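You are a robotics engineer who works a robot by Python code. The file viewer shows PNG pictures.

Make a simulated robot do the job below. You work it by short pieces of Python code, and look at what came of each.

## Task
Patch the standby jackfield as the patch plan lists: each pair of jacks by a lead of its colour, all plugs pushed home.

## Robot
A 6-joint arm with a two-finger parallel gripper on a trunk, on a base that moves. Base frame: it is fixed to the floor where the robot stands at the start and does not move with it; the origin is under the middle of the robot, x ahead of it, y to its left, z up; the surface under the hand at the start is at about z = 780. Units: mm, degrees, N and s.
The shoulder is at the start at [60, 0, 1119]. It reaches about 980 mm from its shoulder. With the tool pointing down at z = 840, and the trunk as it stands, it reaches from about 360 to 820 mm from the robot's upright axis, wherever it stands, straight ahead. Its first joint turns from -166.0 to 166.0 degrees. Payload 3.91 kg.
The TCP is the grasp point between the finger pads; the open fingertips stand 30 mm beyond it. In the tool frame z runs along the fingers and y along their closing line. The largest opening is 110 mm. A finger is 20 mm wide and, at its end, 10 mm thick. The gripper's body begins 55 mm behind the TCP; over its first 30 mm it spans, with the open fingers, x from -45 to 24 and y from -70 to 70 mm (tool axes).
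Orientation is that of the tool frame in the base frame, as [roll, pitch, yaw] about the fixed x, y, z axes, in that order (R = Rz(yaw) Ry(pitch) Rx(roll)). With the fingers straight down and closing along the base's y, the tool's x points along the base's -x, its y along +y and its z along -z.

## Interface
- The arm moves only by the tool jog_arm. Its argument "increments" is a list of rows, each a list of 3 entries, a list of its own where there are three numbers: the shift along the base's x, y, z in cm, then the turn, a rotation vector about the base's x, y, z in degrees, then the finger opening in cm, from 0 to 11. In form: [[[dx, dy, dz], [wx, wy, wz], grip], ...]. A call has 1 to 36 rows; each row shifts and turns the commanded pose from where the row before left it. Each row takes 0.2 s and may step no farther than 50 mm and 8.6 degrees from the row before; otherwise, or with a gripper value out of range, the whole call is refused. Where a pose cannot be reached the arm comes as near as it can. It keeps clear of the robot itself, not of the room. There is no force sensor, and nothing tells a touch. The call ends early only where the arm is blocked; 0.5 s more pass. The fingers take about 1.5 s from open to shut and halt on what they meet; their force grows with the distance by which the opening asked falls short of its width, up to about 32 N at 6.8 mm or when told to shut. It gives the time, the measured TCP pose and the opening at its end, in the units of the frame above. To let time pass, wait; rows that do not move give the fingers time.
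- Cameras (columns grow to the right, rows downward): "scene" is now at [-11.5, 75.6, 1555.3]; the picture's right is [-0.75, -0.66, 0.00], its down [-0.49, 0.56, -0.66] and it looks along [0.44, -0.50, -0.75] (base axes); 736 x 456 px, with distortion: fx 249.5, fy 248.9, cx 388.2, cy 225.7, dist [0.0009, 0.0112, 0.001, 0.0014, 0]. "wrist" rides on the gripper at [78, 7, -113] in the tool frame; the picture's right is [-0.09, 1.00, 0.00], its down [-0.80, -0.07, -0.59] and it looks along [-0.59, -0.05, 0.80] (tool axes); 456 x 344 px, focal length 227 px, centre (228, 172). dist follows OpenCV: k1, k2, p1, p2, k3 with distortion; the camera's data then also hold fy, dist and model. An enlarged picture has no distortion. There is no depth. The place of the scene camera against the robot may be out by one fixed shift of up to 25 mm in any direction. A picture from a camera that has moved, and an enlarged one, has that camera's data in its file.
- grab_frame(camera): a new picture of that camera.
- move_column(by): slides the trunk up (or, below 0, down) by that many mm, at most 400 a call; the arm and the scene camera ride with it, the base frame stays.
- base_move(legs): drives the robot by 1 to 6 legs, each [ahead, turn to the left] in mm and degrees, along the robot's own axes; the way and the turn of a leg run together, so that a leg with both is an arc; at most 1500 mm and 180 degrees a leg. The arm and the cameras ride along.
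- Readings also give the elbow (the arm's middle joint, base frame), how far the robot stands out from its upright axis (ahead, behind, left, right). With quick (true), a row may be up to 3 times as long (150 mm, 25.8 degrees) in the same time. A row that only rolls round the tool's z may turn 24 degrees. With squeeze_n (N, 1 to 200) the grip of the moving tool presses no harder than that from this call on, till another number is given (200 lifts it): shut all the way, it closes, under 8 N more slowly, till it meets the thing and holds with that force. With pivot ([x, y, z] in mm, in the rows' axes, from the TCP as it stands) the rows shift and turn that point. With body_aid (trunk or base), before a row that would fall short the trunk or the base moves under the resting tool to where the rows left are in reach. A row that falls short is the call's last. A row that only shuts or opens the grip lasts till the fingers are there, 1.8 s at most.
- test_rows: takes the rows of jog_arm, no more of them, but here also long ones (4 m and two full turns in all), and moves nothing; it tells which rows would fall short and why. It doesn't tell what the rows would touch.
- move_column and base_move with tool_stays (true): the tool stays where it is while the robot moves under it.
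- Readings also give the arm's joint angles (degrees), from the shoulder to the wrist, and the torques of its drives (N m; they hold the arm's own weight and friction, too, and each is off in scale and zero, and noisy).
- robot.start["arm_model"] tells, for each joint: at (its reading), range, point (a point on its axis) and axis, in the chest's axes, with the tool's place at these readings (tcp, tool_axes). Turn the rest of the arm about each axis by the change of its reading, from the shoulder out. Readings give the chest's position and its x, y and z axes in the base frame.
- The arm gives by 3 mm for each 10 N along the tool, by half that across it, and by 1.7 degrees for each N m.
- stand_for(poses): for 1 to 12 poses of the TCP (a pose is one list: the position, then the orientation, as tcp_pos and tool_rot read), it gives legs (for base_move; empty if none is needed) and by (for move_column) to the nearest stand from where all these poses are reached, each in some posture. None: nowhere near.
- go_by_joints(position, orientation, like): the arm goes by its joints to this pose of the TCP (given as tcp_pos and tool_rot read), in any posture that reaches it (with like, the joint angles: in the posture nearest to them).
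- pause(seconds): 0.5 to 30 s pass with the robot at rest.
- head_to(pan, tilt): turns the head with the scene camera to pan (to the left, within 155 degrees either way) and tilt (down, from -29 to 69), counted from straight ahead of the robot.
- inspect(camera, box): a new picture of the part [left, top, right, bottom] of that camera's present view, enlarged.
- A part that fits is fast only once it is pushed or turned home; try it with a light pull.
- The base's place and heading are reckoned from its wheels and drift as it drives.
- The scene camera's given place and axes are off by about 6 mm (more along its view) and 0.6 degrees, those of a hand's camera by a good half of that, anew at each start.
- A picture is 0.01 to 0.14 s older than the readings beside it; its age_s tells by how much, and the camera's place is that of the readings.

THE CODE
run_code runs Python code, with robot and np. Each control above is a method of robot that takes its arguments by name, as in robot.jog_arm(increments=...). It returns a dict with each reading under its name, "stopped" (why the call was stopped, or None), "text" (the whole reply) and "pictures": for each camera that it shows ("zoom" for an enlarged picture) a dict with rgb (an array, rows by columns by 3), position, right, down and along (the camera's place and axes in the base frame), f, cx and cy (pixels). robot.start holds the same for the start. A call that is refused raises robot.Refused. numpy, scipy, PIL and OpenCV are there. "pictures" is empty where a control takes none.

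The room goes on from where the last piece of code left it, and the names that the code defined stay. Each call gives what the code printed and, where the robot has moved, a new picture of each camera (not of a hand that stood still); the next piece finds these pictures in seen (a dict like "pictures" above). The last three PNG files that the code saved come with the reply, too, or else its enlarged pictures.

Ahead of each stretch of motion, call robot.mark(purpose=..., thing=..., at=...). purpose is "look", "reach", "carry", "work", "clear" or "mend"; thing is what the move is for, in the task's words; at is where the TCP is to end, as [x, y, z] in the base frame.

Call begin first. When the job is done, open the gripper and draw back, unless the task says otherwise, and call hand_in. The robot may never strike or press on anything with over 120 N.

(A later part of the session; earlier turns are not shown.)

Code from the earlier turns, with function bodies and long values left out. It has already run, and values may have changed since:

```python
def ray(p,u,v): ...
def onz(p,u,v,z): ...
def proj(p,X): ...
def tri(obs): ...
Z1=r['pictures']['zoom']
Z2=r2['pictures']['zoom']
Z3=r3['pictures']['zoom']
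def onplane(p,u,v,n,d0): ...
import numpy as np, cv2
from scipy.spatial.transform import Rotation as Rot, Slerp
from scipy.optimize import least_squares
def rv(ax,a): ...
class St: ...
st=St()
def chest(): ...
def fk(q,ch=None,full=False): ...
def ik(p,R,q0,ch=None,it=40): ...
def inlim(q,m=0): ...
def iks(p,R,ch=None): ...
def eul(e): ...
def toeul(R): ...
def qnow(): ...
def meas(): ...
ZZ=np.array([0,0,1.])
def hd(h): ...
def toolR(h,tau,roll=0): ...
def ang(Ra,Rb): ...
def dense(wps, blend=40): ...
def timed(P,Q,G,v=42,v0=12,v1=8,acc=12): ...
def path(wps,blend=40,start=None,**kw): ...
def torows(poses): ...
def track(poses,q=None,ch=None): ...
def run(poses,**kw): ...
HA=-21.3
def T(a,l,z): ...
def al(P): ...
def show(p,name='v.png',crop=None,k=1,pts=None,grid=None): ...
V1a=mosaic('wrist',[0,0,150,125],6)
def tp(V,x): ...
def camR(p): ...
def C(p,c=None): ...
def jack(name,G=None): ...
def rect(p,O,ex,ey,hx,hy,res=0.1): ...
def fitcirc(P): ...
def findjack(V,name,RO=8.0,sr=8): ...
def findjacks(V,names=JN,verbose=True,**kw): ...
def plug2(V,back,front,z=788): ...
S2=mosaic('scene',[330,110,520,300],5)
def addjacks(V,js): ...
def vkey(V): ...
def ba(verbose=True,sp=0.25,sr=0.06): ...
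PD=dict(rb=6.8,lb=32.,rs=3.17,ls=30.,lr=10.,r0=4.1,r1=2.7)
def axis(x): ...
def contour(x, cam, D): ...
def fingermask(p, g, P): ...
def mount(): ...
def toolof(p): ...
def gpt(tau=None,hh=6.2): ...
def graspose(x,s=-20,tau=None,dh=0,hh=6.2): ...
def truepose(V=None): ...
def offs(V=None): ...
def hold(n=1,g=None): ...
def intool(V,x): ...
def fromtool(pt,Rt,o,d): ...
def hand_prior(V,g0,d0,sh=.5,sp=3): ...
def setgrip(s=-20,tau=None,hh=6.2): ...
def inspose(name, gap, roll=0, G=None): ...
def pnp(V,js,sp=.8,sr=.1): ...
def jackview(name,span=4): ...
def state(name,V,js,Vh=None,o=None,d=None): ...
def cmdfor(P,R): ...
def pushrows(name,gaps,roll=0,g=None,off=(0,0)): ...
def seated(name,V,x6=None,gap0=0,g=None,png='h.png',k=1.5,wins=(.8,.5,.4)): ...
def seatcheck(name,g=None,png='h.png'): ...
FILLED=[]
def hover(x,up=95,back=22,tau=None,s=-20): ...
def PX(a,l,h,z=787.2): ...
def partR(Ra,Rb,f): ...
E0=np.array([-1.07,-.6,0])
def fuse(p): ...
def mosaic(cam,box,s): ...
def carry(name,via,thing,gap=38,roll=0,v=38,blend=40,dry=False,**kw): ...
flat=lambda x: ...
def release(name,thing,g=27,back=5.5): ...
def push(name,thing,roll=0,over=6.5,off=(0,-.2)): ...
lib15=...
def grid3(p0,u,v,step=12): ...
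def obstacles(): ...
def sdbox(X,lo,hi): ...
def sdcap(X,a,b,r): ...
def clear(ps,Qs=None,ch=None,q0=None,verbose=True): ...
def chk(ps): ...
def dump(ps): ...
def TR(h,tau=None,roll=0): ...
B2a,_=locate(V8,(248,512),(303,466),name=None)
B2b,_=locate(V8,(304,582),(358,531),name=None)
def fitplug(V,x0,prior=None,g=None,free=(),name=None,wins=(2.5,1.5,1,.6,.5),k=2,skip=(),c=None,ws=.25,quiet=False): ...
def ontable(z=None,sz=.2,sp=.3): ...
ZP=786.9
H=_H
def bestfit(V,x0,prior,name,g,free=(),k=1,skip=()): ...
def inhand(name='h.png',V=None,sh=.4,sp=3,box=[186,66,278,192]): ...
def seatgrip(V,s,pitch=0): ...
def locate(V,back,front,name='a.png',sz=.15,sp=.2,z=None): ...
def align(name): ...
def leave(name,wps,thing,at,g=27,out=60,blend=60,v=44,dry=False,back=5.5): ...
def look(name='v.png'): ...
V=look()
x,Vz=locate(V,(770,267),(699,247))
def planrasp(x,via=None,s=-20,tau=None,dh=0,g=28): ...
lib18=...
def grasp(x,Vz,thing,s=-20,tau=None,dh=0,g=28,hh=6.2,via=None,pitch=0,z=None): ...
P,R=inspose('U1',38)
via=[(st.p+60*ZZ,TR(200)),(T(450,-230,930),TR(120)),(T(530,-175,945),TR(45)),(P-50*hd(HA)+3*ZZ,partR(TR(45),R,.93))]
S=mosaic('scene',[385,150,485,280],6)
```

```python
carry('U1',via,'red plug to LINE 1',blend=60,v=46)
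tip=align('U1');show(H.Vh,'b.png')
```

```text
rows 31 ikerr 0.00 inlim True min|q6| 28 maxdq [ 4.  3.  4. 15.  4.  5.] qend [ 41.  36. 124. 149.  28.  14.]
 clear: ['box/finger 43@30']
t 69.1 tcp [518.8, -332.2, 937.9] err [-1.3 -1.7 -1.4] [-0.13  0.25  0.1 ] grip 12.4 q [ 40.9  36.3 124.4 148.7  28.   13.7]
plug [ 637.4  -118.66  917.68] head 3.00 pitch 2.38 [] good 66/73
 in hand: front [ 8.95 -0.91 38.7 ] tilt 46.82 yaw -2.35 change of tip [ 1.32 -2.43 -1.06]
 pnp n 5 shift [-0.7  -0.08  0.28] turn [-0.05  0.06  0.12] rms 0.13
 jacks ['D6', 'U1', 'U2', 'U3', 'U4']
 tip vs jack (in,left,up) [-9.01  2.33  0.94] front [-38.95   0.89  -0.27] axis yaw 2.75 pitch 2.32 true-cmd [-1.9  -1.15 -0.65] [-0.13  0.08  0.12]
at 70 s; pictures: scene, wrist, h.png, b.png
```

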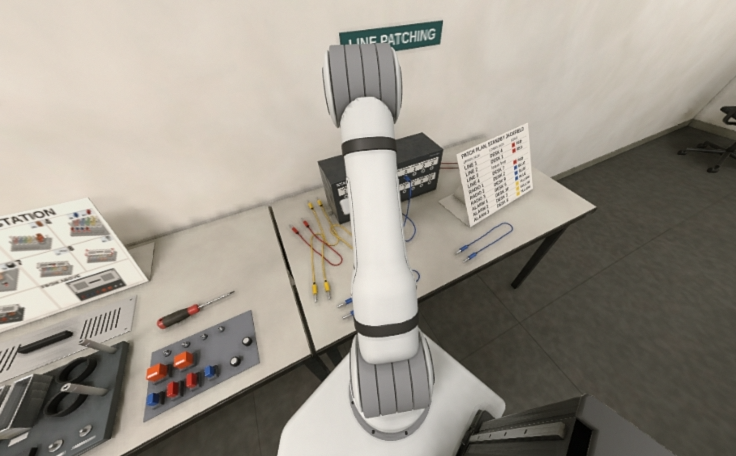

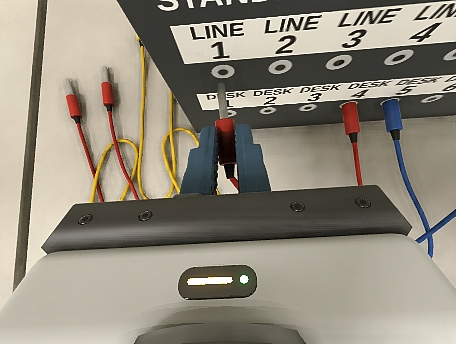

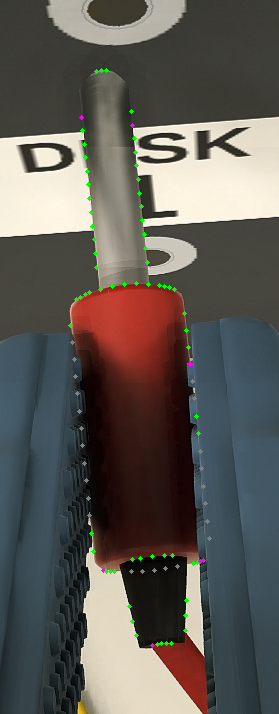

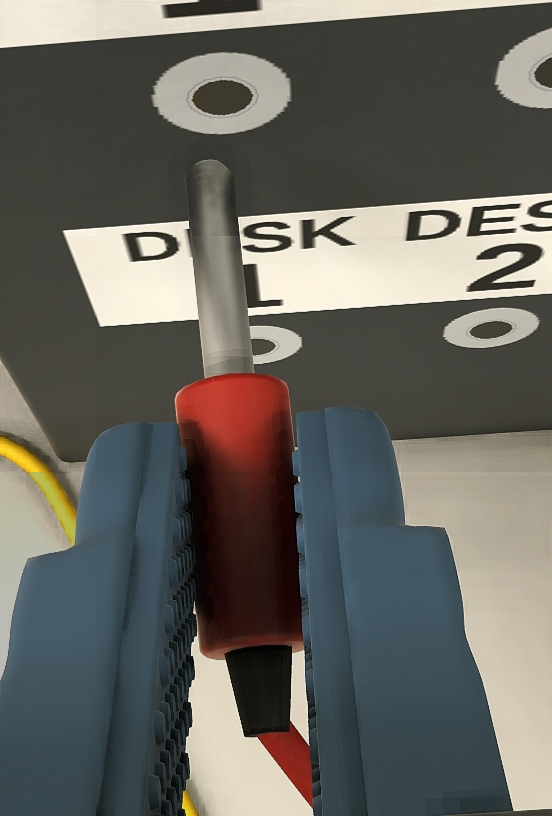

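```python
addjacks(H.Va,H.js)
chk(pushrows('U1',[35,16,-1]))
V=push('U1','push red plug into LINE 1')
```

```text
rows 3 ikerr 0.00 inlim True min|q6| 20 maxdq [2. 1. 3. 3. 5. 2.] qend [ 38.  38. 116. 149.  20.  19.]
 clear: ['box/finger 4@2']
t 71.7 tcp [555.9, -344.3, 940.5] err [-7.6  2.3 -0.2] [-0.03  0.08  0.13] grip 12.2 q [ 38.2  38.4 116.6 149.   19.7  18.8]
 pnp n 4 shift [-0.16 -0.3   0.17] turn [-0.12  0.04  0.01] rms 0.21
plug [ 675.98 -119.8   918.2 ] head -0.76 pitch 1.07 [] good 42/43
  U1 gap -0.48 left/up [-0.02  0.04]
  true-cmd [-7.98 -0.84 -0.15] torques [-2.33, -19.38, 0.21, -11.62, 0.29, 2.37, 0.04]
at 72 s; pictures: scene, wrist, h.png
```

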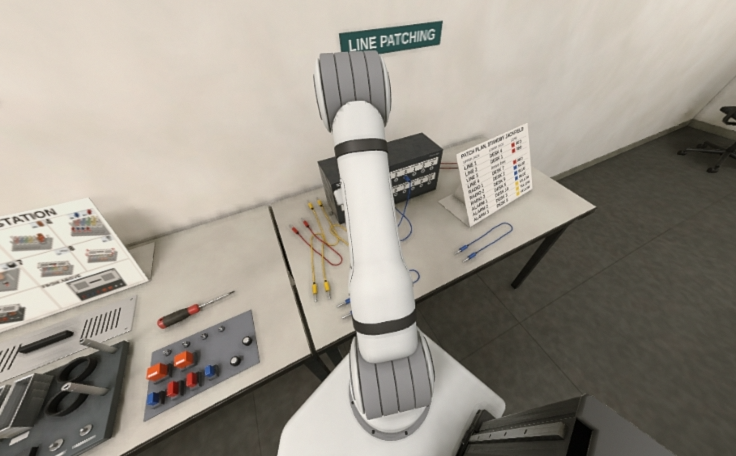

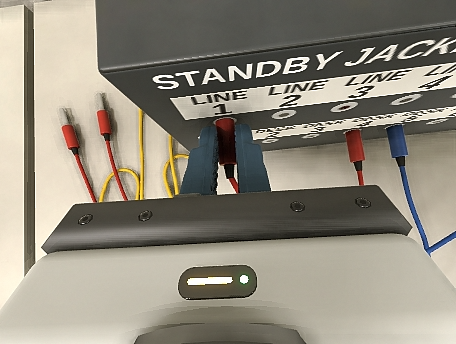

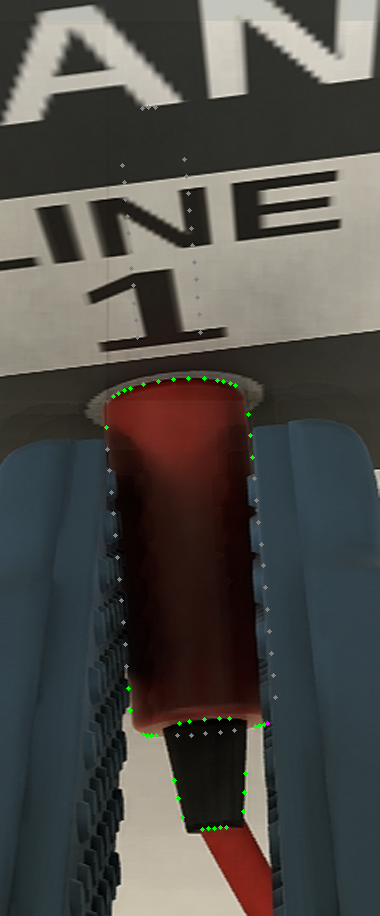

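```python
FILLED.append('U1')
ba(sp=0.6,sr=0.09)
Z2['cam']='scene';Z3['cam']='scene';Z1['cam']='scene';S2['cam']='scene'
obs=[]
for Zs in (Z2,S2):
    for j in findjacks(Zs,RO=8.4,sr=14,verbose=False): obs.append((Zs,jack(j['name'])+0.3*hd(HA),j['uv']))
print(len(obs))
obs+= [(Z3,T(603.6,-305.6,787),(195,110)),(Z3,T(573.1,-273.3,787),(182.5,139)),(S2,T(413.3,-165.7,787),(298,763)),(S2,T(400.4,-121.8,787),(253,801)),(Z3,np.r_[B2a[:2]+29.4*hd(B2a[3])[:2],787],(463,297)),(Z3,np.r_[B2b[:2]+29.4*hd(B2b[3])[:2],787],(428,264))]
def SC(p,c):
    R2=Rot.from_rotvec(np.radians(c[3:])).as_matrix()@camR(p);q=dict(p);q['position']=p['position']+c[:3];q['right'],q['down'],q['along']=R2.T;return q
s=least_squares(lambda c:np.r_[np.ravel([proj(SC(p,c),X)-uv for p,X,uv in obs])/.7,c[:3]/15,c[3:]/.6],np.zeros(6),loss='soft_l1');cs=s.x
print(cs,np.round(s.fun[:-6].reshape(-1,2)[-8:]*.7,1))
z2=SC(Z2,cs);z1=SC(Z1,cs)
a0=onz(z2,655,441,781);a1=onz(z2,525,336,781);n=np.cross(a1-a0,ZZ);n/=np.linalg.norm(n)
TL=onplane(z2,600,142,n,n@a0);BR=onz(z1,492,280,781)
print('TL',al(TL),'BL',al(a0),'foot',al(a1),'BR',al(BR),'foot by wrist',al(onz(C(V1a),271,741,782)))
u=(BR-a0)/np.linalg.norm(BR-a0);print('TL by square',al(onplane(z2,600,142,u,u@a0)),'TR',al(onplane(z1,472,30,u,u@BR)))
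print('box top R',al(onplane(z2,546,121,hd(HA),676.5)),'box back R',al(onz(z2,460,51,onplane(z2,546,121,hd(HA),676.5)[2])))
print('red',[np.round(al(onz(z2,*uv,782))) for uv in [(535,179),(610,181),(535,198),(610,198)]],'table back corner',al(onz(z1,320,85,780)))
```

```text
cam [-0.86  2.26 -1.51 -0.21  0.3  -0.11] +- [0.18 0.51 0.96 0.09 0.05 0.08]
grid [ 675.44 -119.81  840.43] [-21.24  42.93  77.89] +- [0.63 0.4  0.98 0.09 0.07 0.19]
finger [ 0.88  9.89 29.58]
rms 0.1032695209409722 0.2758011619718564 0.4681836933083613
view noise [0.87 0.64 0.29 0.04 0.07 0.1 ]
b1Arel [ 551.24 -354.35  788.37]
b1Atip [ 603.43 -305.46  786.63]
b1Btip [ 572.95 -273.19  785.92]
y3Atip [ 413.21 -165.41  787.06]
y3Btip [ 400.31 -121.51  787.37]
y1Lf [410.47  66.4  787.94]
y1Lb [443.23  62.71 788.93]
y1Rf [421.02 107.03 786.51]
y1Rb [453.45 100.84 787.83]
y2Lb [816.25 -38.15 789.81]
y2Rb [818.6    1.38 787.82]
rb [724.58  47.26 787.49]
bolt [754.51 -59.36 786.16]
35
[11.03 -2.7  -7.67  0.04 -0.2   0.01] [[-0.3 -0.1]
 [-0.4 -0. ]
 [-0.3 -2.8]
 [-1.2 -1.5]
 [-0.8  0.2]
 [-2.4  0.5]
 [ 2.3  0. ]
 [ 2.6  0.7]]
TL [ 563.54 -518.94 1043.1 ] BL [ 417.23 -538.7   781.  ] foot [ 603.53 -513.53  781.  ] BR [ 466.37 -956.35  781.  ] foot by wrist [ 604.15 -512.42  782.  ]
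TL by square [ 565.83 -521.21 1041.14] TR [ 617.43 -938.58 1041.22]
box top R [ 676.5  -552.59  993.6 ] box back R [ 834.13 -553.26  993.6 ]
red [array([ 840., -696.,  782.]), array([ 791., -778.,  782.]), array([ 806., -672.,  782.]), array([ 762., -755.,  782.])] table back corner [  931.23 -1099.69   780.  ]
at 72 s; pictures: none, as the robot has not moved
```

```python
lib15=lib15.replace("W(410,-538,781),W(462,-965,781)-W(410,-538,781),W(558,-518,1046)-W(410,-538,781)","W(417,-538,781),W(466,-956,781)-W(417,-538,781),W(565,-519,1043)-W(417,-538,781),8").replace("h=218*ZZ;dp=145*a","h=214*ZZ;dp=158*a").replace("W(676,-556,780)","W(676,-553,780)")
open('lib15.py','w').write(lib15);exec(lib15)
Hsave=(H.o.copy(),H.d.copy(),H.g.copy());setgrip()
for n in ('D8','D9','D10','U8','U9','U10'):
    for roll in (0,-15,-25,-35,-45,-55):
        ps=[(*inspose(n,gp,roll),13) for gp in (60,38,0)]
        sol=iks(*ps[-1][:2]);q=sol[0]
        o=clear(ps,q0=q,verbose=False);c=[(round(v),k[1]) for v,k,i in o if k[0]=='card'][:2]
        print(n,roll,np.round(al(ps[-1][0]-205*ps[-1][1][:,2])),[np.round(s) for s in sol],c)
H.o,H.d,H.g=Hsave
```

```text
D8 0 [ 497. -421. 1007.] [array([66., 62., 81., 86., 30., 60.]), array([  66.,   62.,   81.,  -94.,  -30., -120.])] [(43, 'wrist'), (45, 'body')]
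D8 -15 [ 497. -377. 1002.] [array([ 63.,  59.,  88., 117.,  22.,  21.]), array([  63.,   59.,   88.,  -63.,  -22., -159.])] [(63, 'body'), (77, 'wrist')]
D8 -25 [ 497. -350.  992.] [array([ 61.,  59.,  92., 145.,  23., -12.]), array([ 61.,  59.,  92., -35., -23., 168.])] [(71, 'body'), (97, 'wrist')]
D8 -35 [ 497. -325.  977.] [array([ 59.,  59.,  94., 166.,  29., -37.]), array([ 59.,  59.,  94., -14., -29., 143.])] [(79, 'body'), (115, 'wrist')]
D8 -45 [ 497. -302.  959.] [array([ 58.,  61.,  96., 178.,  37., -54.]), array([ 58.,  61.,  96.,  -2., -37., 126.])] [(89, 'body'), (132, 'wrist')]
D8 -55 [ 497. -284.  936.] [array([  56.,   63.,   97., -174.,   46.,  -66.]), array([ 56.,  63.,  97.,   6., -46., 114.])] [(99, 'body'), (142, 'finger')]
D9 0 [ 497. -463. 1007.] [array([69., 65., 72., 76., 33., 68.]), array([  69.,   65.,   72., -104.,  -33., -112.])] [(0, 'wrist'), (2, 'body')]
D9 -15 [ 497. -420. 1002.] [array([ 66.,  62.,  81., 103.,  22.,  33.]), array([  66.,   62.,   81.,  -77.,  -22., -147.])] [(21, 'body'), (34, 'wrist')]
D9 -25 [ 497. -393.  992.] [array([ 65.,  61.,  85., 132.,  21.,  -1.]), array([ 65.,  61.,  85., -48., -21., 179.])] [(31, 'body'), (54, 'wrist')]
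D9 -35 [ 497. -368.  977.] [array([ 63.,  62.,  88., 157.,  25., -31.]), array([ 63.,  62.,  88., -23., -25., 149.])] [(40, 'body'), (73, 'wrist')]
D9 -45 [ 497. -345.  959.] [array([ 61.,  63.,  90., 173.,  33., -51.]), array([ 61.,  63.,  90.,  -7., -33., 129.])] [(48, 'body'), (90, 'wrist')]
D9 -55 [ 497. -327.  936.] [array([  60.,   65.,   91., -179.,   42.,  -64.]), array([ 60.,  65.,  91.,   1., -42., 116.])] [(58, 'body'), (104, 'wrist')]
D10 0 [ 497. -506. 1007.] [array([71., 69., 62., 67., 36., 77.]), array([  71.,   69.,   62., -113.,  -36., -103.])] [(-42, 'wrist'), (-24, 'body')]
D10 -15 [ 497. -463. 1002.] [array([69., 66., 72., 89., 24., 46.]), array([  69.,   66.,   72.,  -91.,  -24., -134.])] [(-18, 'body'), (-8, 'wrist')]
D10 -25 [ 497. -436.  992.] [array([ 67.,  65.,  77., 117.,  20.,  13.]), array([  67.,   65.,   77.,  -63.,  -20., -167.])] [(-7, 'body'), (11, 'wrist')]
D10 -35 [ 497. -411.  977.] [array([ 66.,  64.,  81., 147.,  22., -22.]), array([ 66.,  64.,  81., -33., -22., 158.])] [(2, 'body'), (30, 'wrist')]
D10 -45 [ 497. -388.  959.] [array([ 64.,  65.,  84., 166.,  29., -47.]), array([ 64.,  65.,  84., -14., -29., 133.])] [(11, 'body'), (47, 'wrist')]
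D10 -55 [ 497. -370.  936.] [array([ 63.,  67.,  85., 177.,  38., -62.]), array([ 63.,  67.,  85.,  -3., -38., 118.])] [(21, 'body'), (62, 'wrist')]
U8 0 [ 497. -421. 1085.] [array([66., 53., 83., 76., 31., 71.]), array([  66.,   53.,   83., -104.,  -31., -109.])] [(39, 'body'), (41, 'wrist')]
U8 -15 [ 497. -377. 1080.] [array([ 63.,  51.,  90., 102.,  20.,  37.]), array([  63.,   51.,   90.,  -78.,  -20., -143.])] [(55, 'body'), (72, 'wrist')]
U8 -25 [ 497. -350. 1070.] [array([ 61.,  50.,  94., 134.,  18.,  -0.]), array([ 61.,  50.,  94., -46., -18., 180.])] [(62, 'body'), (92, 'wrist')]
U8 -35 [ 497. -325. 1055.] [array([ 59.,  50.,  97., 162.,  23., -33.]), array([ 59.,  50.,  97., -18., -23., 147.])] [(71, 'body'), (109, 'finger')]
U8 -45 [ 497. -302. 1036.] [array([ 58.,  51., 100., 178.,  31., -54.]), array([ 58.,  51., 100.,  -2., -31., 126.])] [(81, 'body'), (113, 'finger')]
U8 -55 [ 497. -284. 1014.] [array([  56.,   53.,  101., -174.,   40.,  -67.]), array([ 56.,  53., 101.,   6., -40., 113.])] [(92, 'body'), (116, 'finger')]
U9 0 [ 497. -463. 1085.] [array([69., 57., 75., 68., 34., 78.]), array([  69.,   57.,   75., -112.,  -34., -102.])] [(-3, 'body'), (-1, 'wrist')]
U9 -15 [ 497. -420. 1080.] [array([66., 54., 83., 89., 22., 48.]), array([  66.,   54.,   83.,  -91.,  -22., -132.])] [(13, 'body'), (30, 'wrist')]
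U9 -25 [ 497. -393. 1070.] [array([ 65.,  53.,  88., 119.,  18.,  13.]), array([  65.,   53.,   88.,  -61.,  -18., -167.])] [(20, 'body'), (49, 'wrist')]
U9 -35 [ 497. -368. 1055.] [array([ 63.,  53.,  91., 152.,  20., -25.]), array([ 63.,  53.,  91., -28., -20., 155.])] [(28, 'body'), (67, 'wrist')]
U9 -45 [ 497. -345. 1036.] [array([ 61.,  53.,  94., 171.,  28., -50.]), array([ 61.,  53.,  94.,  -9., -28., 130.])] [(39, 'body'), (76, 'finger')]
U9 -55 [ 497. -327. 1014.] [array([  60.,   55.,   96., -179.,   37.,  -65.]), array([ 60.,  55.,  96.,   1., -37., 115.])] [(49, 'body'), (82, 'finger')]
U10 0 [ 497. -506. 1085.] [array([71., 62., 65., 61., 38., 84.]), array([  71.,   62.,   65., -119.,  -38.,  -96.])] [(-37, 'wrist'), (-30, 'body')]
U10 -15 [ 497. -463. 1080.] [array([69., 58., 75., 77., 24., 59.]), array([  69.,   58.,   75., -103.,  -24., -121.])] [(-24, 'body'), (-12, 'wrist')]
U10 -25 [ 497. -436. 1070.] [array([ 67.,  56.,  80., 102.,  18.,  28.]), array([  67.,   56.,   80.,  -78.,  -18., -152.])] [(-15, 'body'), (7, 'wrist')]
U10 -35 [ 497. -411. 1055.] [array([ 66.,  56.,  84., 138.,  18., -13.]), array([ 66.,  56.,  84., -42., -18., 167.])] [(-7, 'body'), (25, 'wrist')]
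U10 -45 [ 497. -388. 1036.] [array([ 64.,  56.,  88., 164.,  24., -44.]), array([ 64.,  56.,  88., -16., -24., 136.])] [(0, 'body'), (39, 'finger')]
U10 -55 [ 497. -370. 1014.] [array([ 63.,  57.,  90., 176.,  33., -61.]), array([ 63.,  57.,  90.,  -4., -33., 119.])] [(7, 'body'), (47, 'finger')]
at 72 s; pictures: none, as the robot has not moved
```

```python
B2a=np.r_[T(296,-431,ZP),HA+97,0]
Ph,Rh=hover(B2a,up=100,back=22)
ps=leave('U1',[(T(450,-300,980),TR(50),30),(Ph-E0,Rh,30)],'',Ph,dry=True,blend=80,v=48)
```

```text
rows 19 ikerr 0.00 inlim True min|q6| 20 maxdq [ 7.  5.  8. 20.  7.  8.] qend [89. 67. 59. 11. 98. 12.]
 clear: ['plugs/finger -8@0', 'box/finger 4@1']
 clear: ['plugs/finger 13@0', 'box/finger 23@0']
0 [ 645. -118.  941.] [ 505. -113. 1090.] [ 38.  39. 116. 150.  20.  18.]
1 [ 645. -118.  941.] [ 505. -113. 1090.] [ 38.  39. 116. 150.  20.  18.]
2 [ 639. -118.  948.] [ 498. -113. 1097.] [ 38.  37. 118. 149.  20.  19.]
3 [ 624. -117.  963.] [ 484. -112. 1112.] [ 39.  34. 120. 148.  20.  20.]
4 [ 600. -132.  975.] [ 459. -137. 1124.] [ 43.  32. 123. 133.  22.  28.]
5 [ 570. -158.  983.] [ 431. -181. 1131.] [ 50.  30. 124. 112.  27.  36.]
6 [ 547. -185.  983.] [ 411. -228. 1130.] [ 56.  31. 123.  96.  34.  40.]
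7 [ 524. -213.  982.] [ 394. -274. 1129.] [ 62.  32. 120.  82.  40.  42.]
8 [ 500. -240.  981.] [ 380. -319. 1128.] [ 68.  34. 116.  71.  47.  42.]
9 [ 477. -268.  980.] [ 368. -362. 1126.] [ 72.  36. 112.  61.  54.  41.]
10 [ 454. -296.  976.] [ 358. -405. 1121.] [ 76.  39. 106.  52.  60.  39.]
11 [ 430. -326.  969.] [ 350. -447. 1114.] [ 79.  43. 100.  44.  67.  37.]
12 [ 405. -356.  958.] [ 343. -487. 1103.] [82. 47. 93. 37. 73. 33.]
13 [ 381. -388.  947.] [ 337. -525. 1092.] [84. 52. 86. 31. 80. 29.]
14 [ 357. -419.  935.] [ 331. -561. 1080.] [86. 56. 78. 24. 85. 25.]
15 [ 334. -447.  924.] [ 327. -592. 1069.] [87. 61. 70. 18. 91. 20.]
16 [ 318. -468.  916.] [ 324. -613. 1061.] [88. 64. 64. 14. 95. 16.]
17 [ 308. -481.  911.] [ 322. -625. 1056.] [89. 66. 61. 12. 97. 13.]
18 [ 304. -486.  909.] [ 321. -630. 1054.] [89. 67. 59. 11. 98. 12.]
at 72 s; pictures: none, as the robot has not moved
```

```python
leave('U1',[(T(450,-300,980),TR(50),30),(Ph-E0,Rh,30)],'blue lead plug for DESK 9',graspose(B2a)[0],blend=80,v=48)
V=look()
S=mosaic('scene',[300,150,540,330],5);show(S,'s.png',grid=100)
```

```text
rows 19 ikerr 0.00 inlim True min|q6| 20 maxdq [ 7.  5.  8. 20.  7.  8.] qend [89. 67. 59. 11. 98. 12.]
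 clear: ['plugs/finger -8@0', 'box/finger 4@1']
 clear: ['plugs/finger 13@0', 'box/finger 23@0']
t 76.3 tcp [103.5, -563.7, 907.4] err [-2.9 -0.8 -1.6] [ 0.47 -0.19 -0.07] grip 30.1 q [89.3 67.4 58.6 10.7 98.4 12.2]
at 76 s; pictures: scene, wrist, v.png, s.png
```

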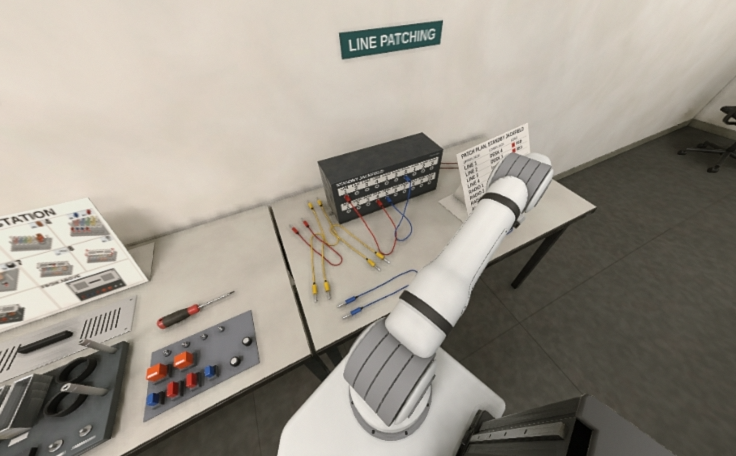

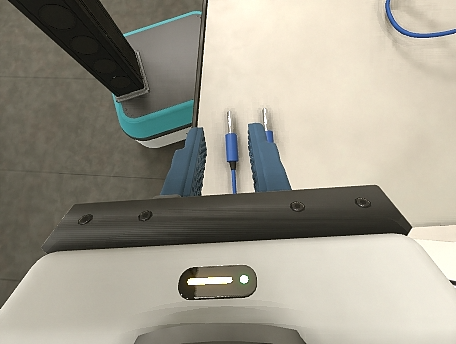

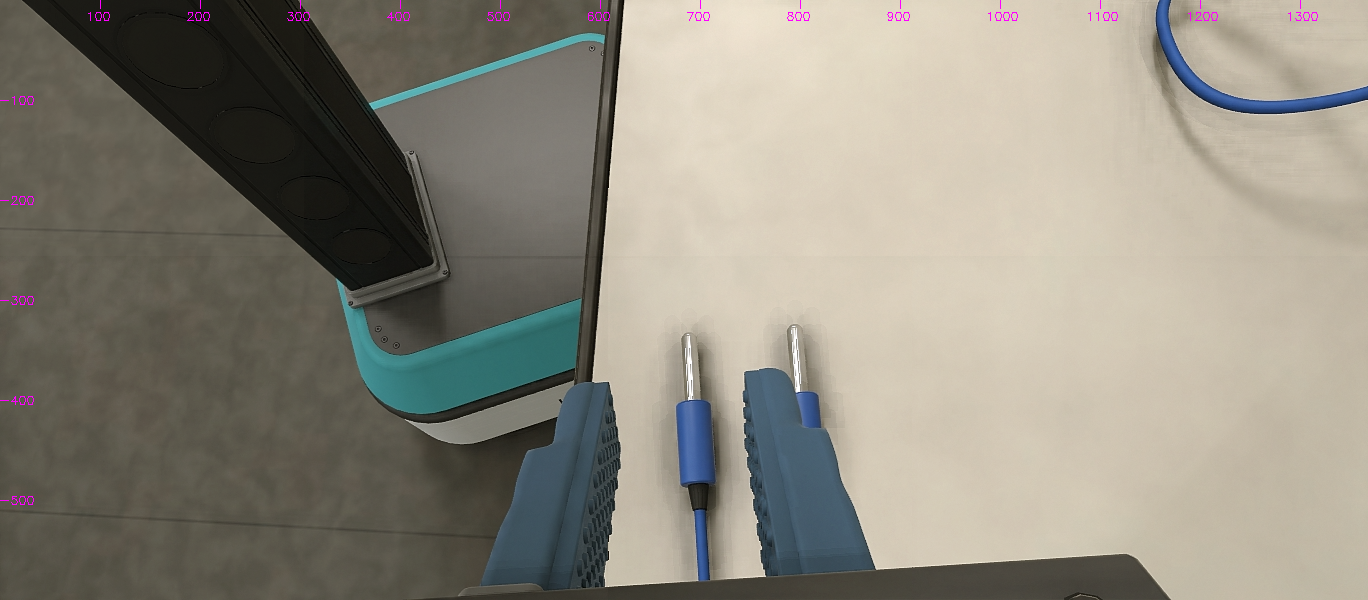

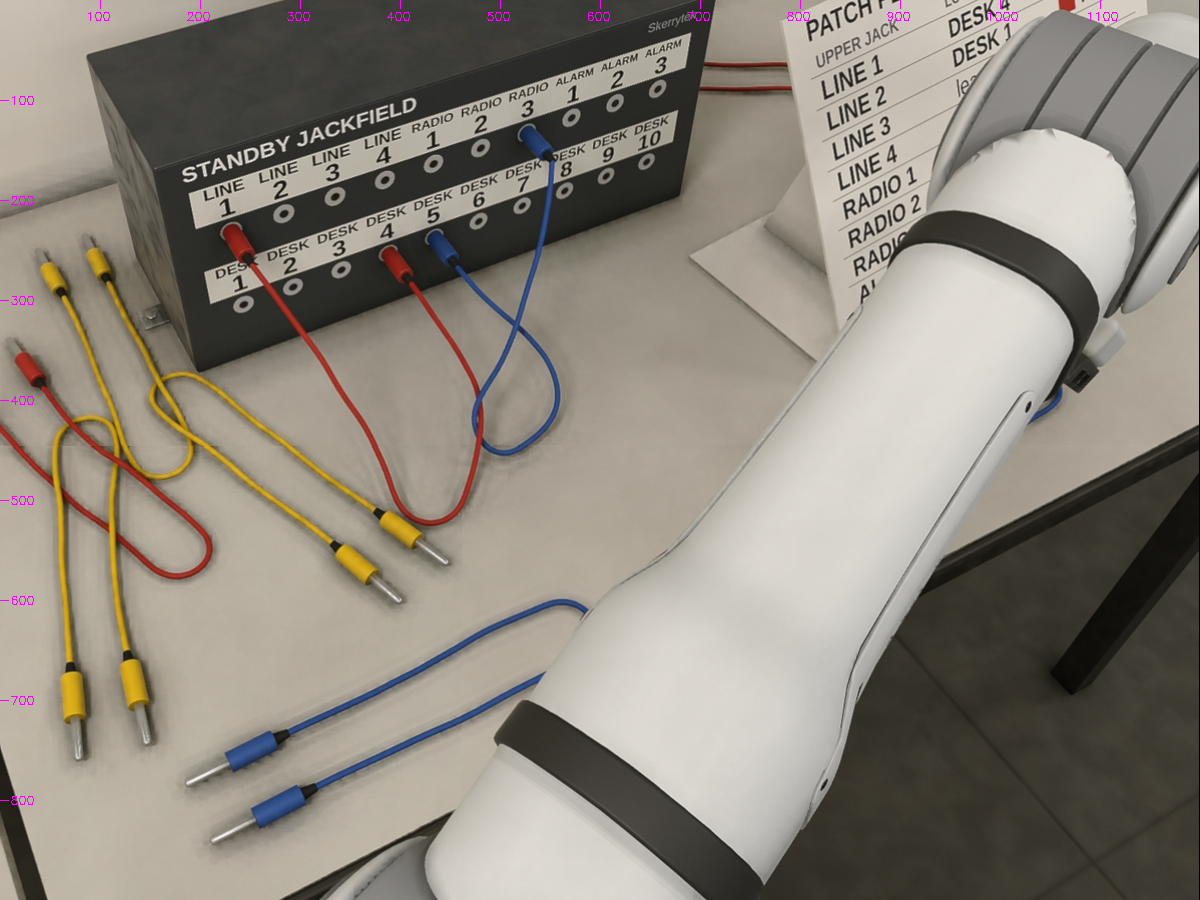

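```python
x,Vz=locate(V,(698,484),(693,402))
grasp(x,Vz,'blue lead plug for DESK 9')
ROLL=-22
P,R=inspose('D9',38,ROLL)
via=[(st.p+55*ZZ+25*hd(x[3]),TR(92)),(T(440,-380,900),TR(45,roll=-12)),(P-60*hd(HA)+10*ZZ+10*hd(HA+90),partR(TR(45,roll=-12),R,.92))]
ps=carry('D9',via,'',roll=ROLL,dry=True,blend=70,v=46)
```

```text
plug [ 295.5  -431.21  786.91] head 96.89 pitch 0.12 [] good 91/92
rows 6 ikerr 0.00 inlim True min|q6| 88 maxdq [0. 2. 2. 0. 3. 0.] qend [89. 74. 62. 11. 88. 11.]
 clear: ['table/body 37@5']
t 78.4 tcp [110.7, -542.6, 808.8] err [-2.  -0.3 -0.7] [ 0.05  0.08 -0.21] grip 12.4 q [88.8 74.2 61.1 11.  88.1 11.2]
plug [ 295.91 -431.29  787.83] head 96.91 pitch 0.07 [28.73] good 66/69
 in hand [ 9.33 -0.18 38.96] [ 0.71 -0.    0.7 ] grip point [-4.96 -0.1  24.97] plug z 787.8 ls 28.73
rows 18 ikerr 0.00 inlim True min|q6| 24 maxdq [ 3.  4.  5. 13.  5.  5.] qend [ 67.  59.  90. 128.  24.   3.]
 clear: ['card/body 27@14', 'box/finger 43@17']
[ 294.48 -396.88  796.89] [ 316.66 -603.51  964.1 ] [89. 72. 64. 12. 87. 11.]
[ 295.28 -388.16  815.88] [ 311.57 -595.86  982.44] [89. 69. 68. 13. 87. 12.]
[ 311.45 -376.4   833.84] [ 306.89 -584.05 1001.19] [89. 65. 73. 17. 84. 15.]
[ 338.   -364.02  849.95] [ 303.04 -567.83 1018.42] [89. 62. 78. 23. 80. 17.]
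[ 367.77 -356.73  855.46] [ 302.76 -552.3  1024.79] [88. 59. 82. 29. 76. 20.]
[ 397.38 -350.64  860.82] [ 303.55 -534.27 1030.  ] [87. 57. 86. 36. 71. 21.]
[ 426.55 -345.54  866.46] [ 305.63 -513.75 1034.48] [86. 55. 90. 43. 66. 22.]
[ 455.04 -342.04  871.98] [ 309.3  -491.5  1038.01] [85. 53. 95. 51. 61. 22.]
[ 481.92 -344.79  874.6 ] [ 314.74 -471.83 1039.08] [84. 51. 98. 59. 56. 21.]
[ 506.84 -354.6   873.75] [ 322.25 -455.99 1037.44] [ 82.  51. 100.  67.  51.  20.]
[ 529.62 -371.21  869.49] [ 332.1  -444.36 1033.14] [ 81.  51. 101.  76.  46.  18.]
[ 550.99 -390.44  864.22] [ 344.57 -433.8  1027.49] [ 79.  51. 101.  85.  41.  16.]
[ 571.33 -410.04  859.19] [ 359.83 -422.75 1021.21] [ 77.  52. 101.  96.  37.  13.]
[ 593.07 -430.17  853.91] [ 380.37 -411.88 1013.82] [ 75.  53. 100. 108.  33.   8.]
[ 621.13 -449.4   847.82] [ 410.76 -402.94 1005.08] [ 71.  55.  98. 121.  29.   3.]
[ 646.35 -460.63  842.81] [ 438.52 -399.41  998.4 ] [ 69.  57.  94. 128.  26.   1.]
[ 662.99 -462.3   840.88] [ 455.56 -399.17  996.24] [ 68.  58.  91. 128.  24.   2.]
[ 668.6  -462.3   840.43] [ 461.17 -399.16  995.79] [ 67.  59.  90. 128.  24.   3.]
at 78 s; pictures: scene, wrist, a.png, h.png
```

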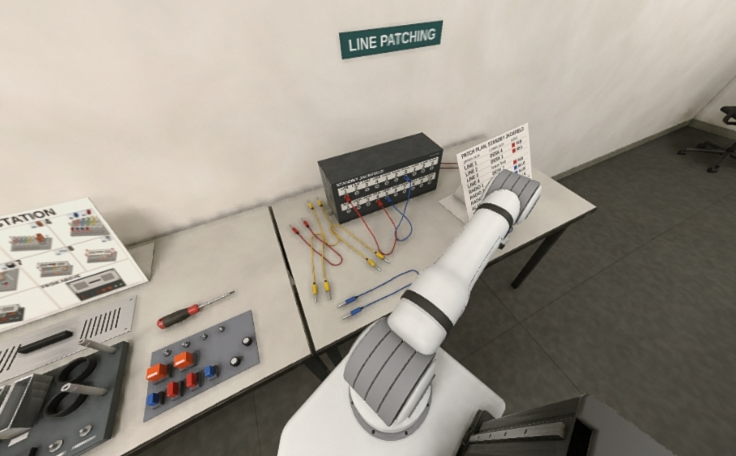

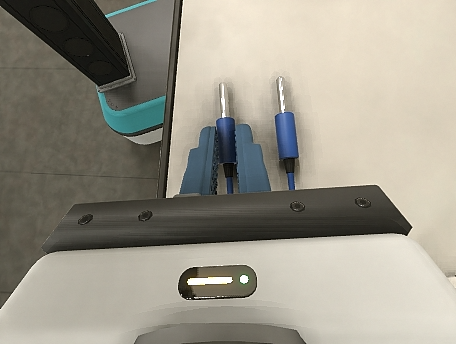

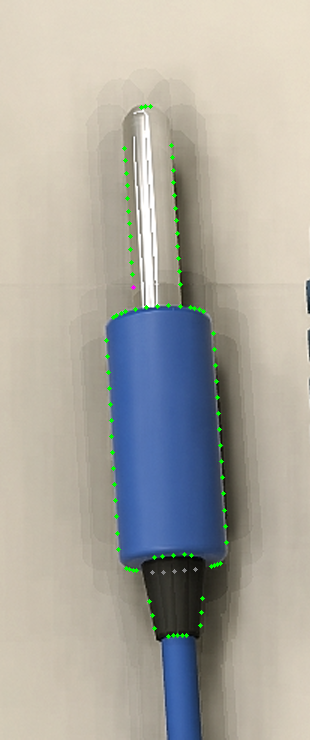

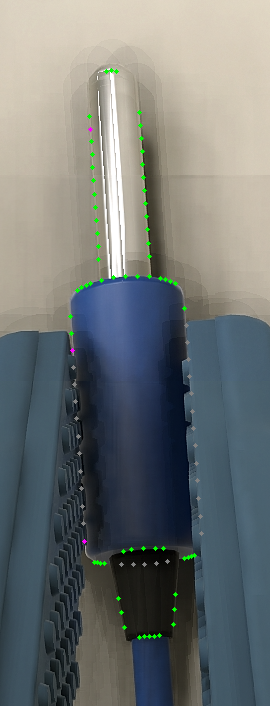

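```python
via=[(st.p+55*ZZ+25*hd(x[3]),TR(92)),(T(420,-405,910),TR(42,roll=-14)),(P-70*hd(HA)+16*ZZ+4*hd(HA+90),partR(TR(42,roll=-14),R,.92))]
ps=carry('D9',via,'',roll=ROLL,dry=True,blend=70,v=46) if 0 else None
carry('D9',via,'blue plug to DESK 9',roll=ROLL,blend=70,v=46)
tip=align('D9');show(H.Vh,'b.png')
S=mosaic('scene',[385,130,505,290],5);show(S,'s.png',k=1.3,grid=100)
```

```text
rows 18 ikerr 0.00 inlim True min|q6| 24 maxdq [ 4.  4.  5. 13.  5.  5.] qend [ 67.  59.  90. 128.  24.   3.]
 clear: ['card/body 22@14', 'box/finger 43@17']
t 82.5 tcp [397.4, -643.0, 859.8] err [-0.9  0.  -0.4] [-0.05  0.03 -0.06] grip 12.4 q [ 67.5  58.9  90.3 127.5  23.7   2.8]
plug [ 638.2  -462.23  840.2 ] head 0.88 pitch 0.73 [] good 68/73
 in hand: front [ 9.57 -0.33 38.89] tilt 46.56 yaw -0.75 change of tip [ 0.6  -0.42 -0.44]
 pnp n 4 shift [-0.08  0.31 -0.25] turn [ 0.01  0.   -0.06] rms 0.08
 jacks ['D7', 'D8', 'D9', 'D10']
 tip vs jack (in,left,up) [-7.68  1.84 -0.11] front [-37.68   1.39  -0.48] axis yaw 0.88 pitch 0.72 true-cmd [-0.6   0.21 -0.67] [-0.07 -0.03  0.04]
at 82 s; pictures: scene, wrist, h.png, b.png, s.png
```

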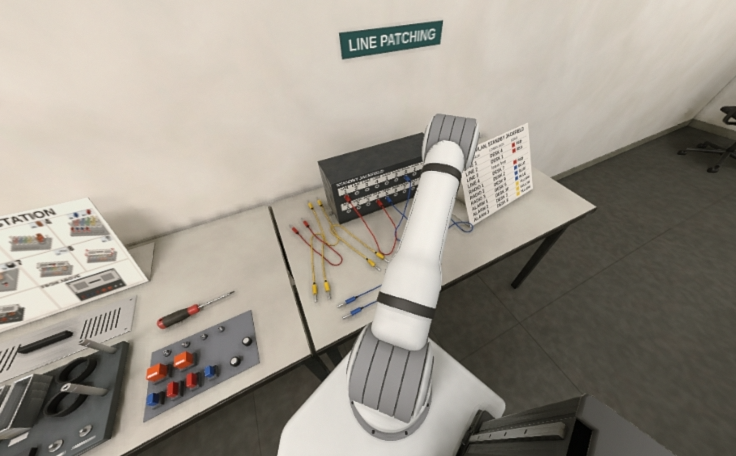

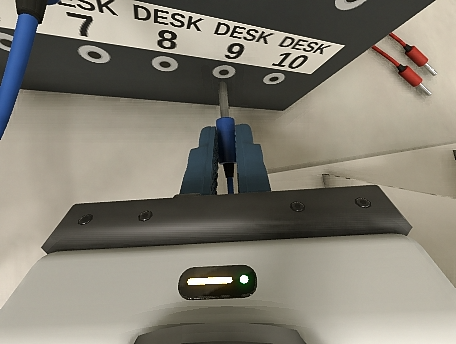

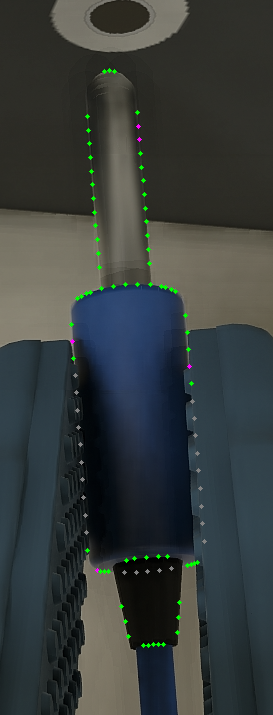

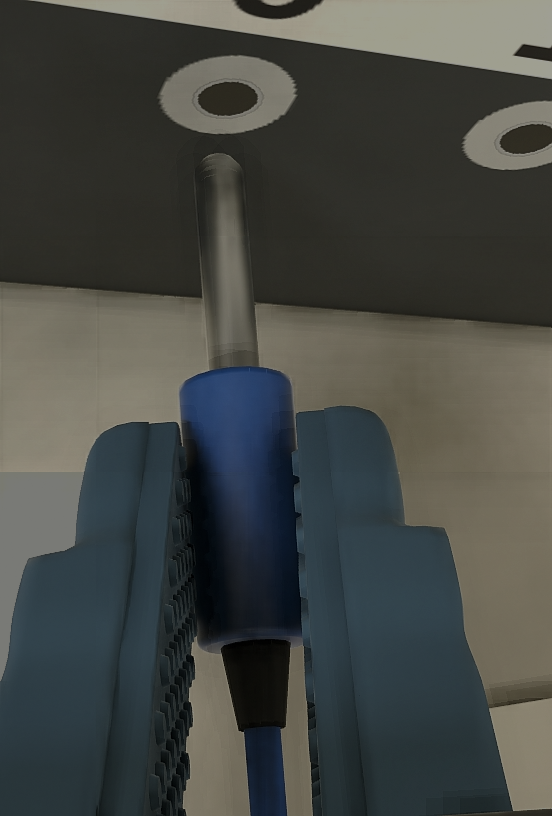

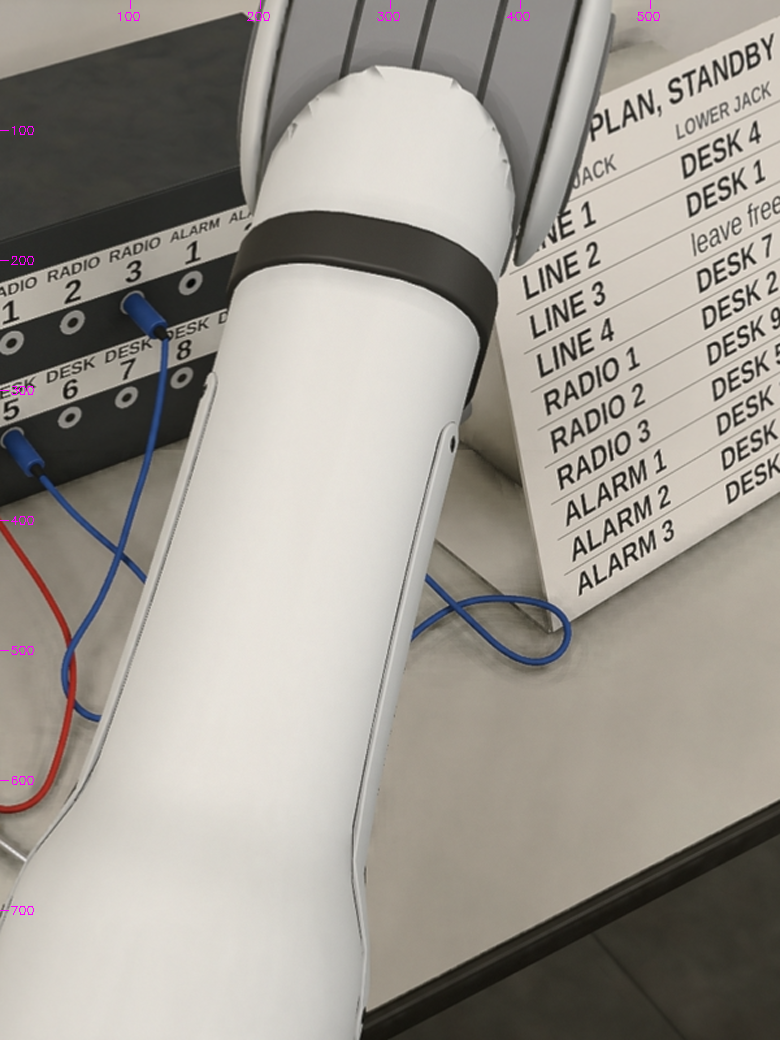

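```python
addjacks(H.Va,H.js)
Vr=mosaic('wrist',[360,20,456,110],6);show(Vr,'c.png',k=1.5,grid=50)
ls_=PD['ls']
R3a,_=locate(Vr,((402-360)*6,(69-20)*6),((420-360)*6,(82-20)*6),name=None)
R3b,_=locate(Vr,((409-360)*6,(50-20)*6),((425-360)*6,(62-20)*6),name=None)
PD['ls']=ls_
V=push('D9','push blue plug into DESK 9',roll=ROLL)
```

```text
plug [ 735.77 -786.06  786.91] head -123.59 pitch 0.25 [] good 90/92
plug [ 771.32 -809.01  786.89] head -123.21 pitch 0.15 [] good 76/90
t 84.7 tcp [431.9, -657.8, 859.7] err [-7.6  2.2 -1.2] [ 0.16 -0.14 -0.13] grip 12.4 q [ 64.6  61.3  83.3 122.6  18.7  11.3]
 pnp n 4 shift [ 0.57 -0.13  1.05] turn [-0.07  0.01 -0.06] rms 0.22
plug [ 676.35 -463.24  840.42] head 0.30 pitch 0.28 [] good 46/46
  D9 gap -0.53 left/up [-0.   -0.01]
  true-cmd [-6.56  0.05 -0.28] torques [-3.98, -27.41, 0.31, -10.85, 0.35, 1.99, 0.11]
at 85 s; pictures: scene, wrist, c.png, h.png
```

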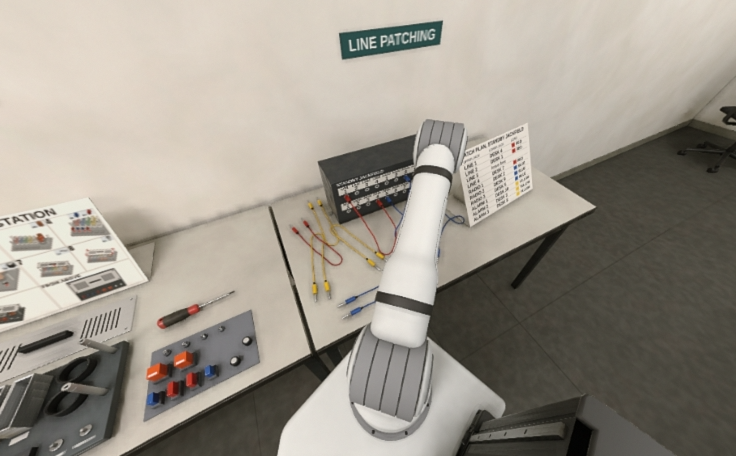

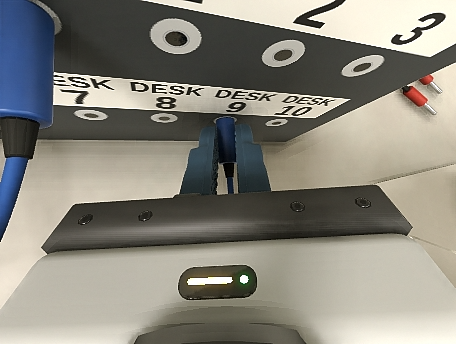

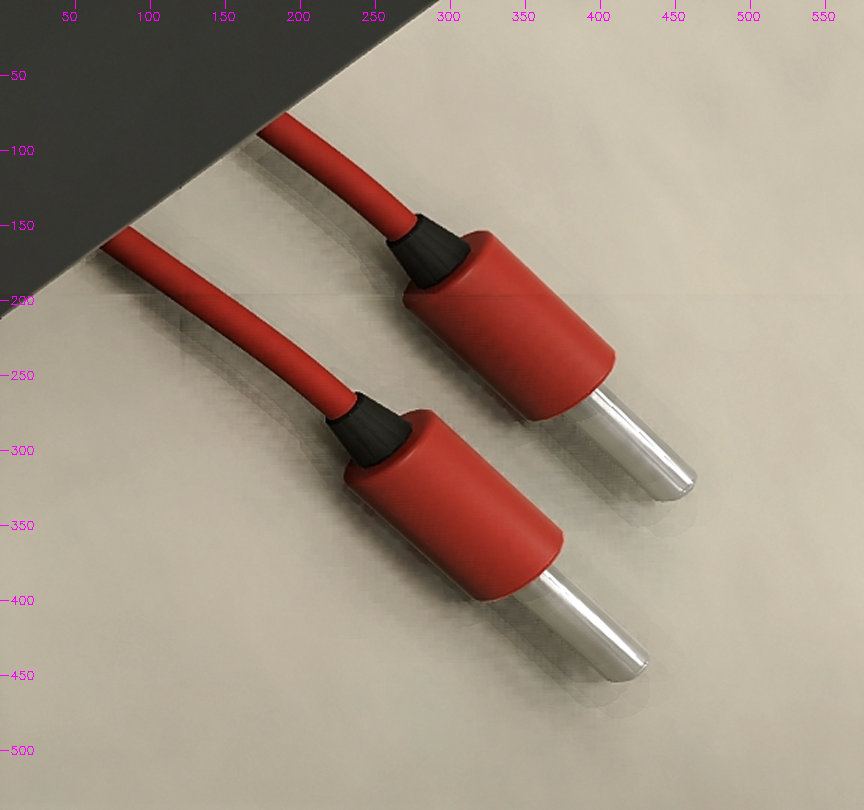

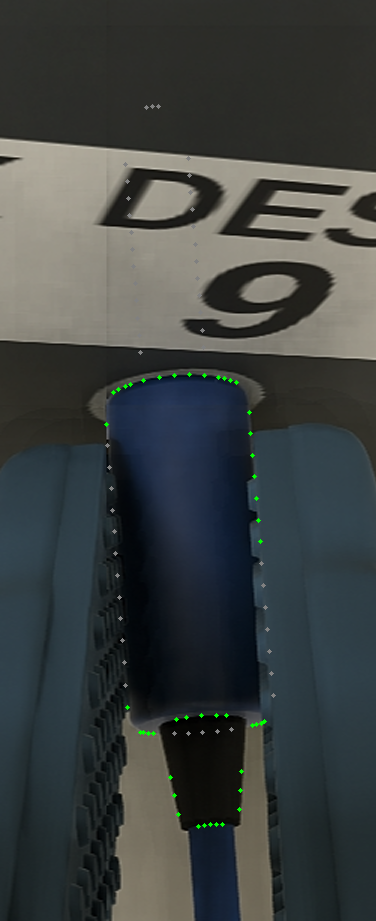

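```python
FILLED.append('D9')
B2b=np.r_[T(350,-420,ZP),HA+90,0]
Ph,Rh=hover(B2b,up=130,back=30)
wps=[(T(450,-410,945),TR(35,roll=-12),30),(Ph-E0,Rh,30)]
leave('D9',wps,'blue lead plug for RADIO 2',graspose(B2b)[0],blend=80,v=48,out=75)
V=look()
```

```text
rows 19 ikerr 0.00 inlim True min|q6| 19 maxdq [ 4.  4.  6. 15.  7.  7.] qend [ 87.  66.  56.  17. 100.  21.]
 clear: ['plugs/finger -7@0', 'box/finger 5@1', 'plugs/body 16@2', 'box/cam 25@0', 'plugs/cam 33@0', 'plugs/wrist 34@0', 'card/body 36@5']
 clear: ['plugs/finger 13@0', 'plugs/body 22@0', 'box/finger 25@0', 'card/body 36@2']
t 89.3 tcp [150.1, -578.3, 938.6] err [-1.2 -0.7 -0.4] [ 0.14 -0.2  -0.14] grip 30.5 q [ 87.1  66.   56.   17.4 100.   20.7]
at 89 s; pictures: scene, wrist, v.png
```

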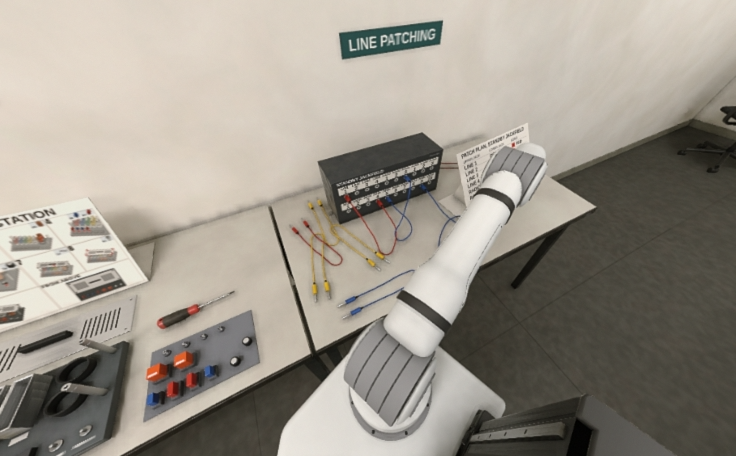

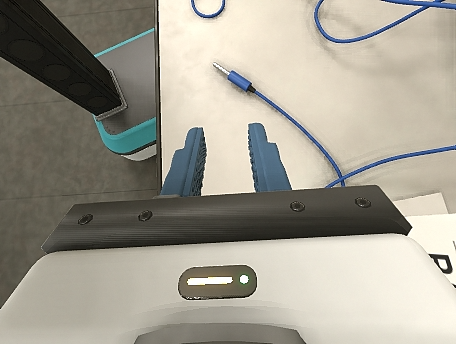

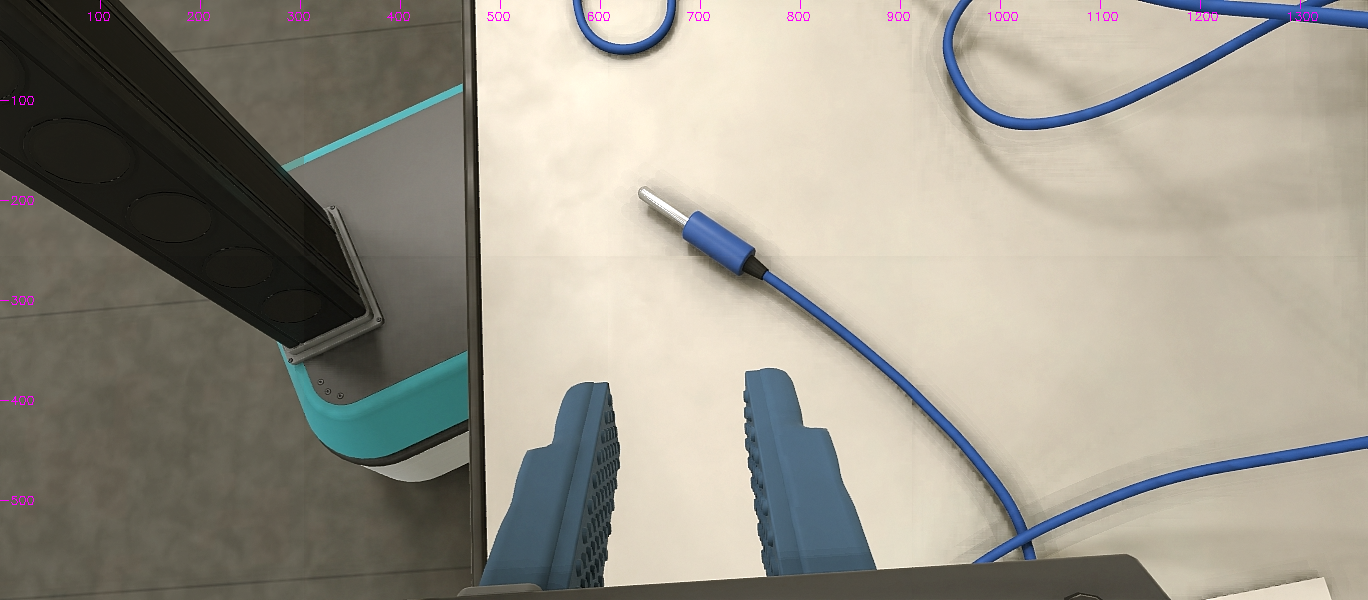

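```python
x,Vz=locate(V,(746,260),(693,223))
for dh in (-25,-18,-10,0,10,18):
    P,R=graspose(x,dh=dh);ps=[(P+u*ZZ,R,34) for u in (80,60,40,20,0)]
    print(dh,np.round(al(P-205*R[:,2])));clear(ps)
```

```text
plug [ 354.6  -333.87  786.91] head 139.16 pitch 0.13 [] good 91/92
-25 [ 435. -492.  954.]
 clear: ['card/fore 17@4', 'card/wrist 19@4', 'table/body 36@4']
-18 [ 452. -483.  954.]
 clear: ['card/fore 9@4', 'card/wrist 11@4', 'table/body 36@4']
-10 [ 470. -470.  954.]
 clear: ['card/fore 7@4', 'card/wrist 9@4', 'table/body 36@4']
0 [ 490. -451.  954.]
 clear: ['card/fore 16@4', 'card/wrist 18@4', 'table/body 36@4']
10 [ 506. -429.  954.]
 clear: ['card/fore 36@4', 'table/body 36@4', 'card/wrist 38@4']
18 [ 516. -409.  954.]
 clear: ['table/body 36@4']
at 89 s; pictures: a.png
```

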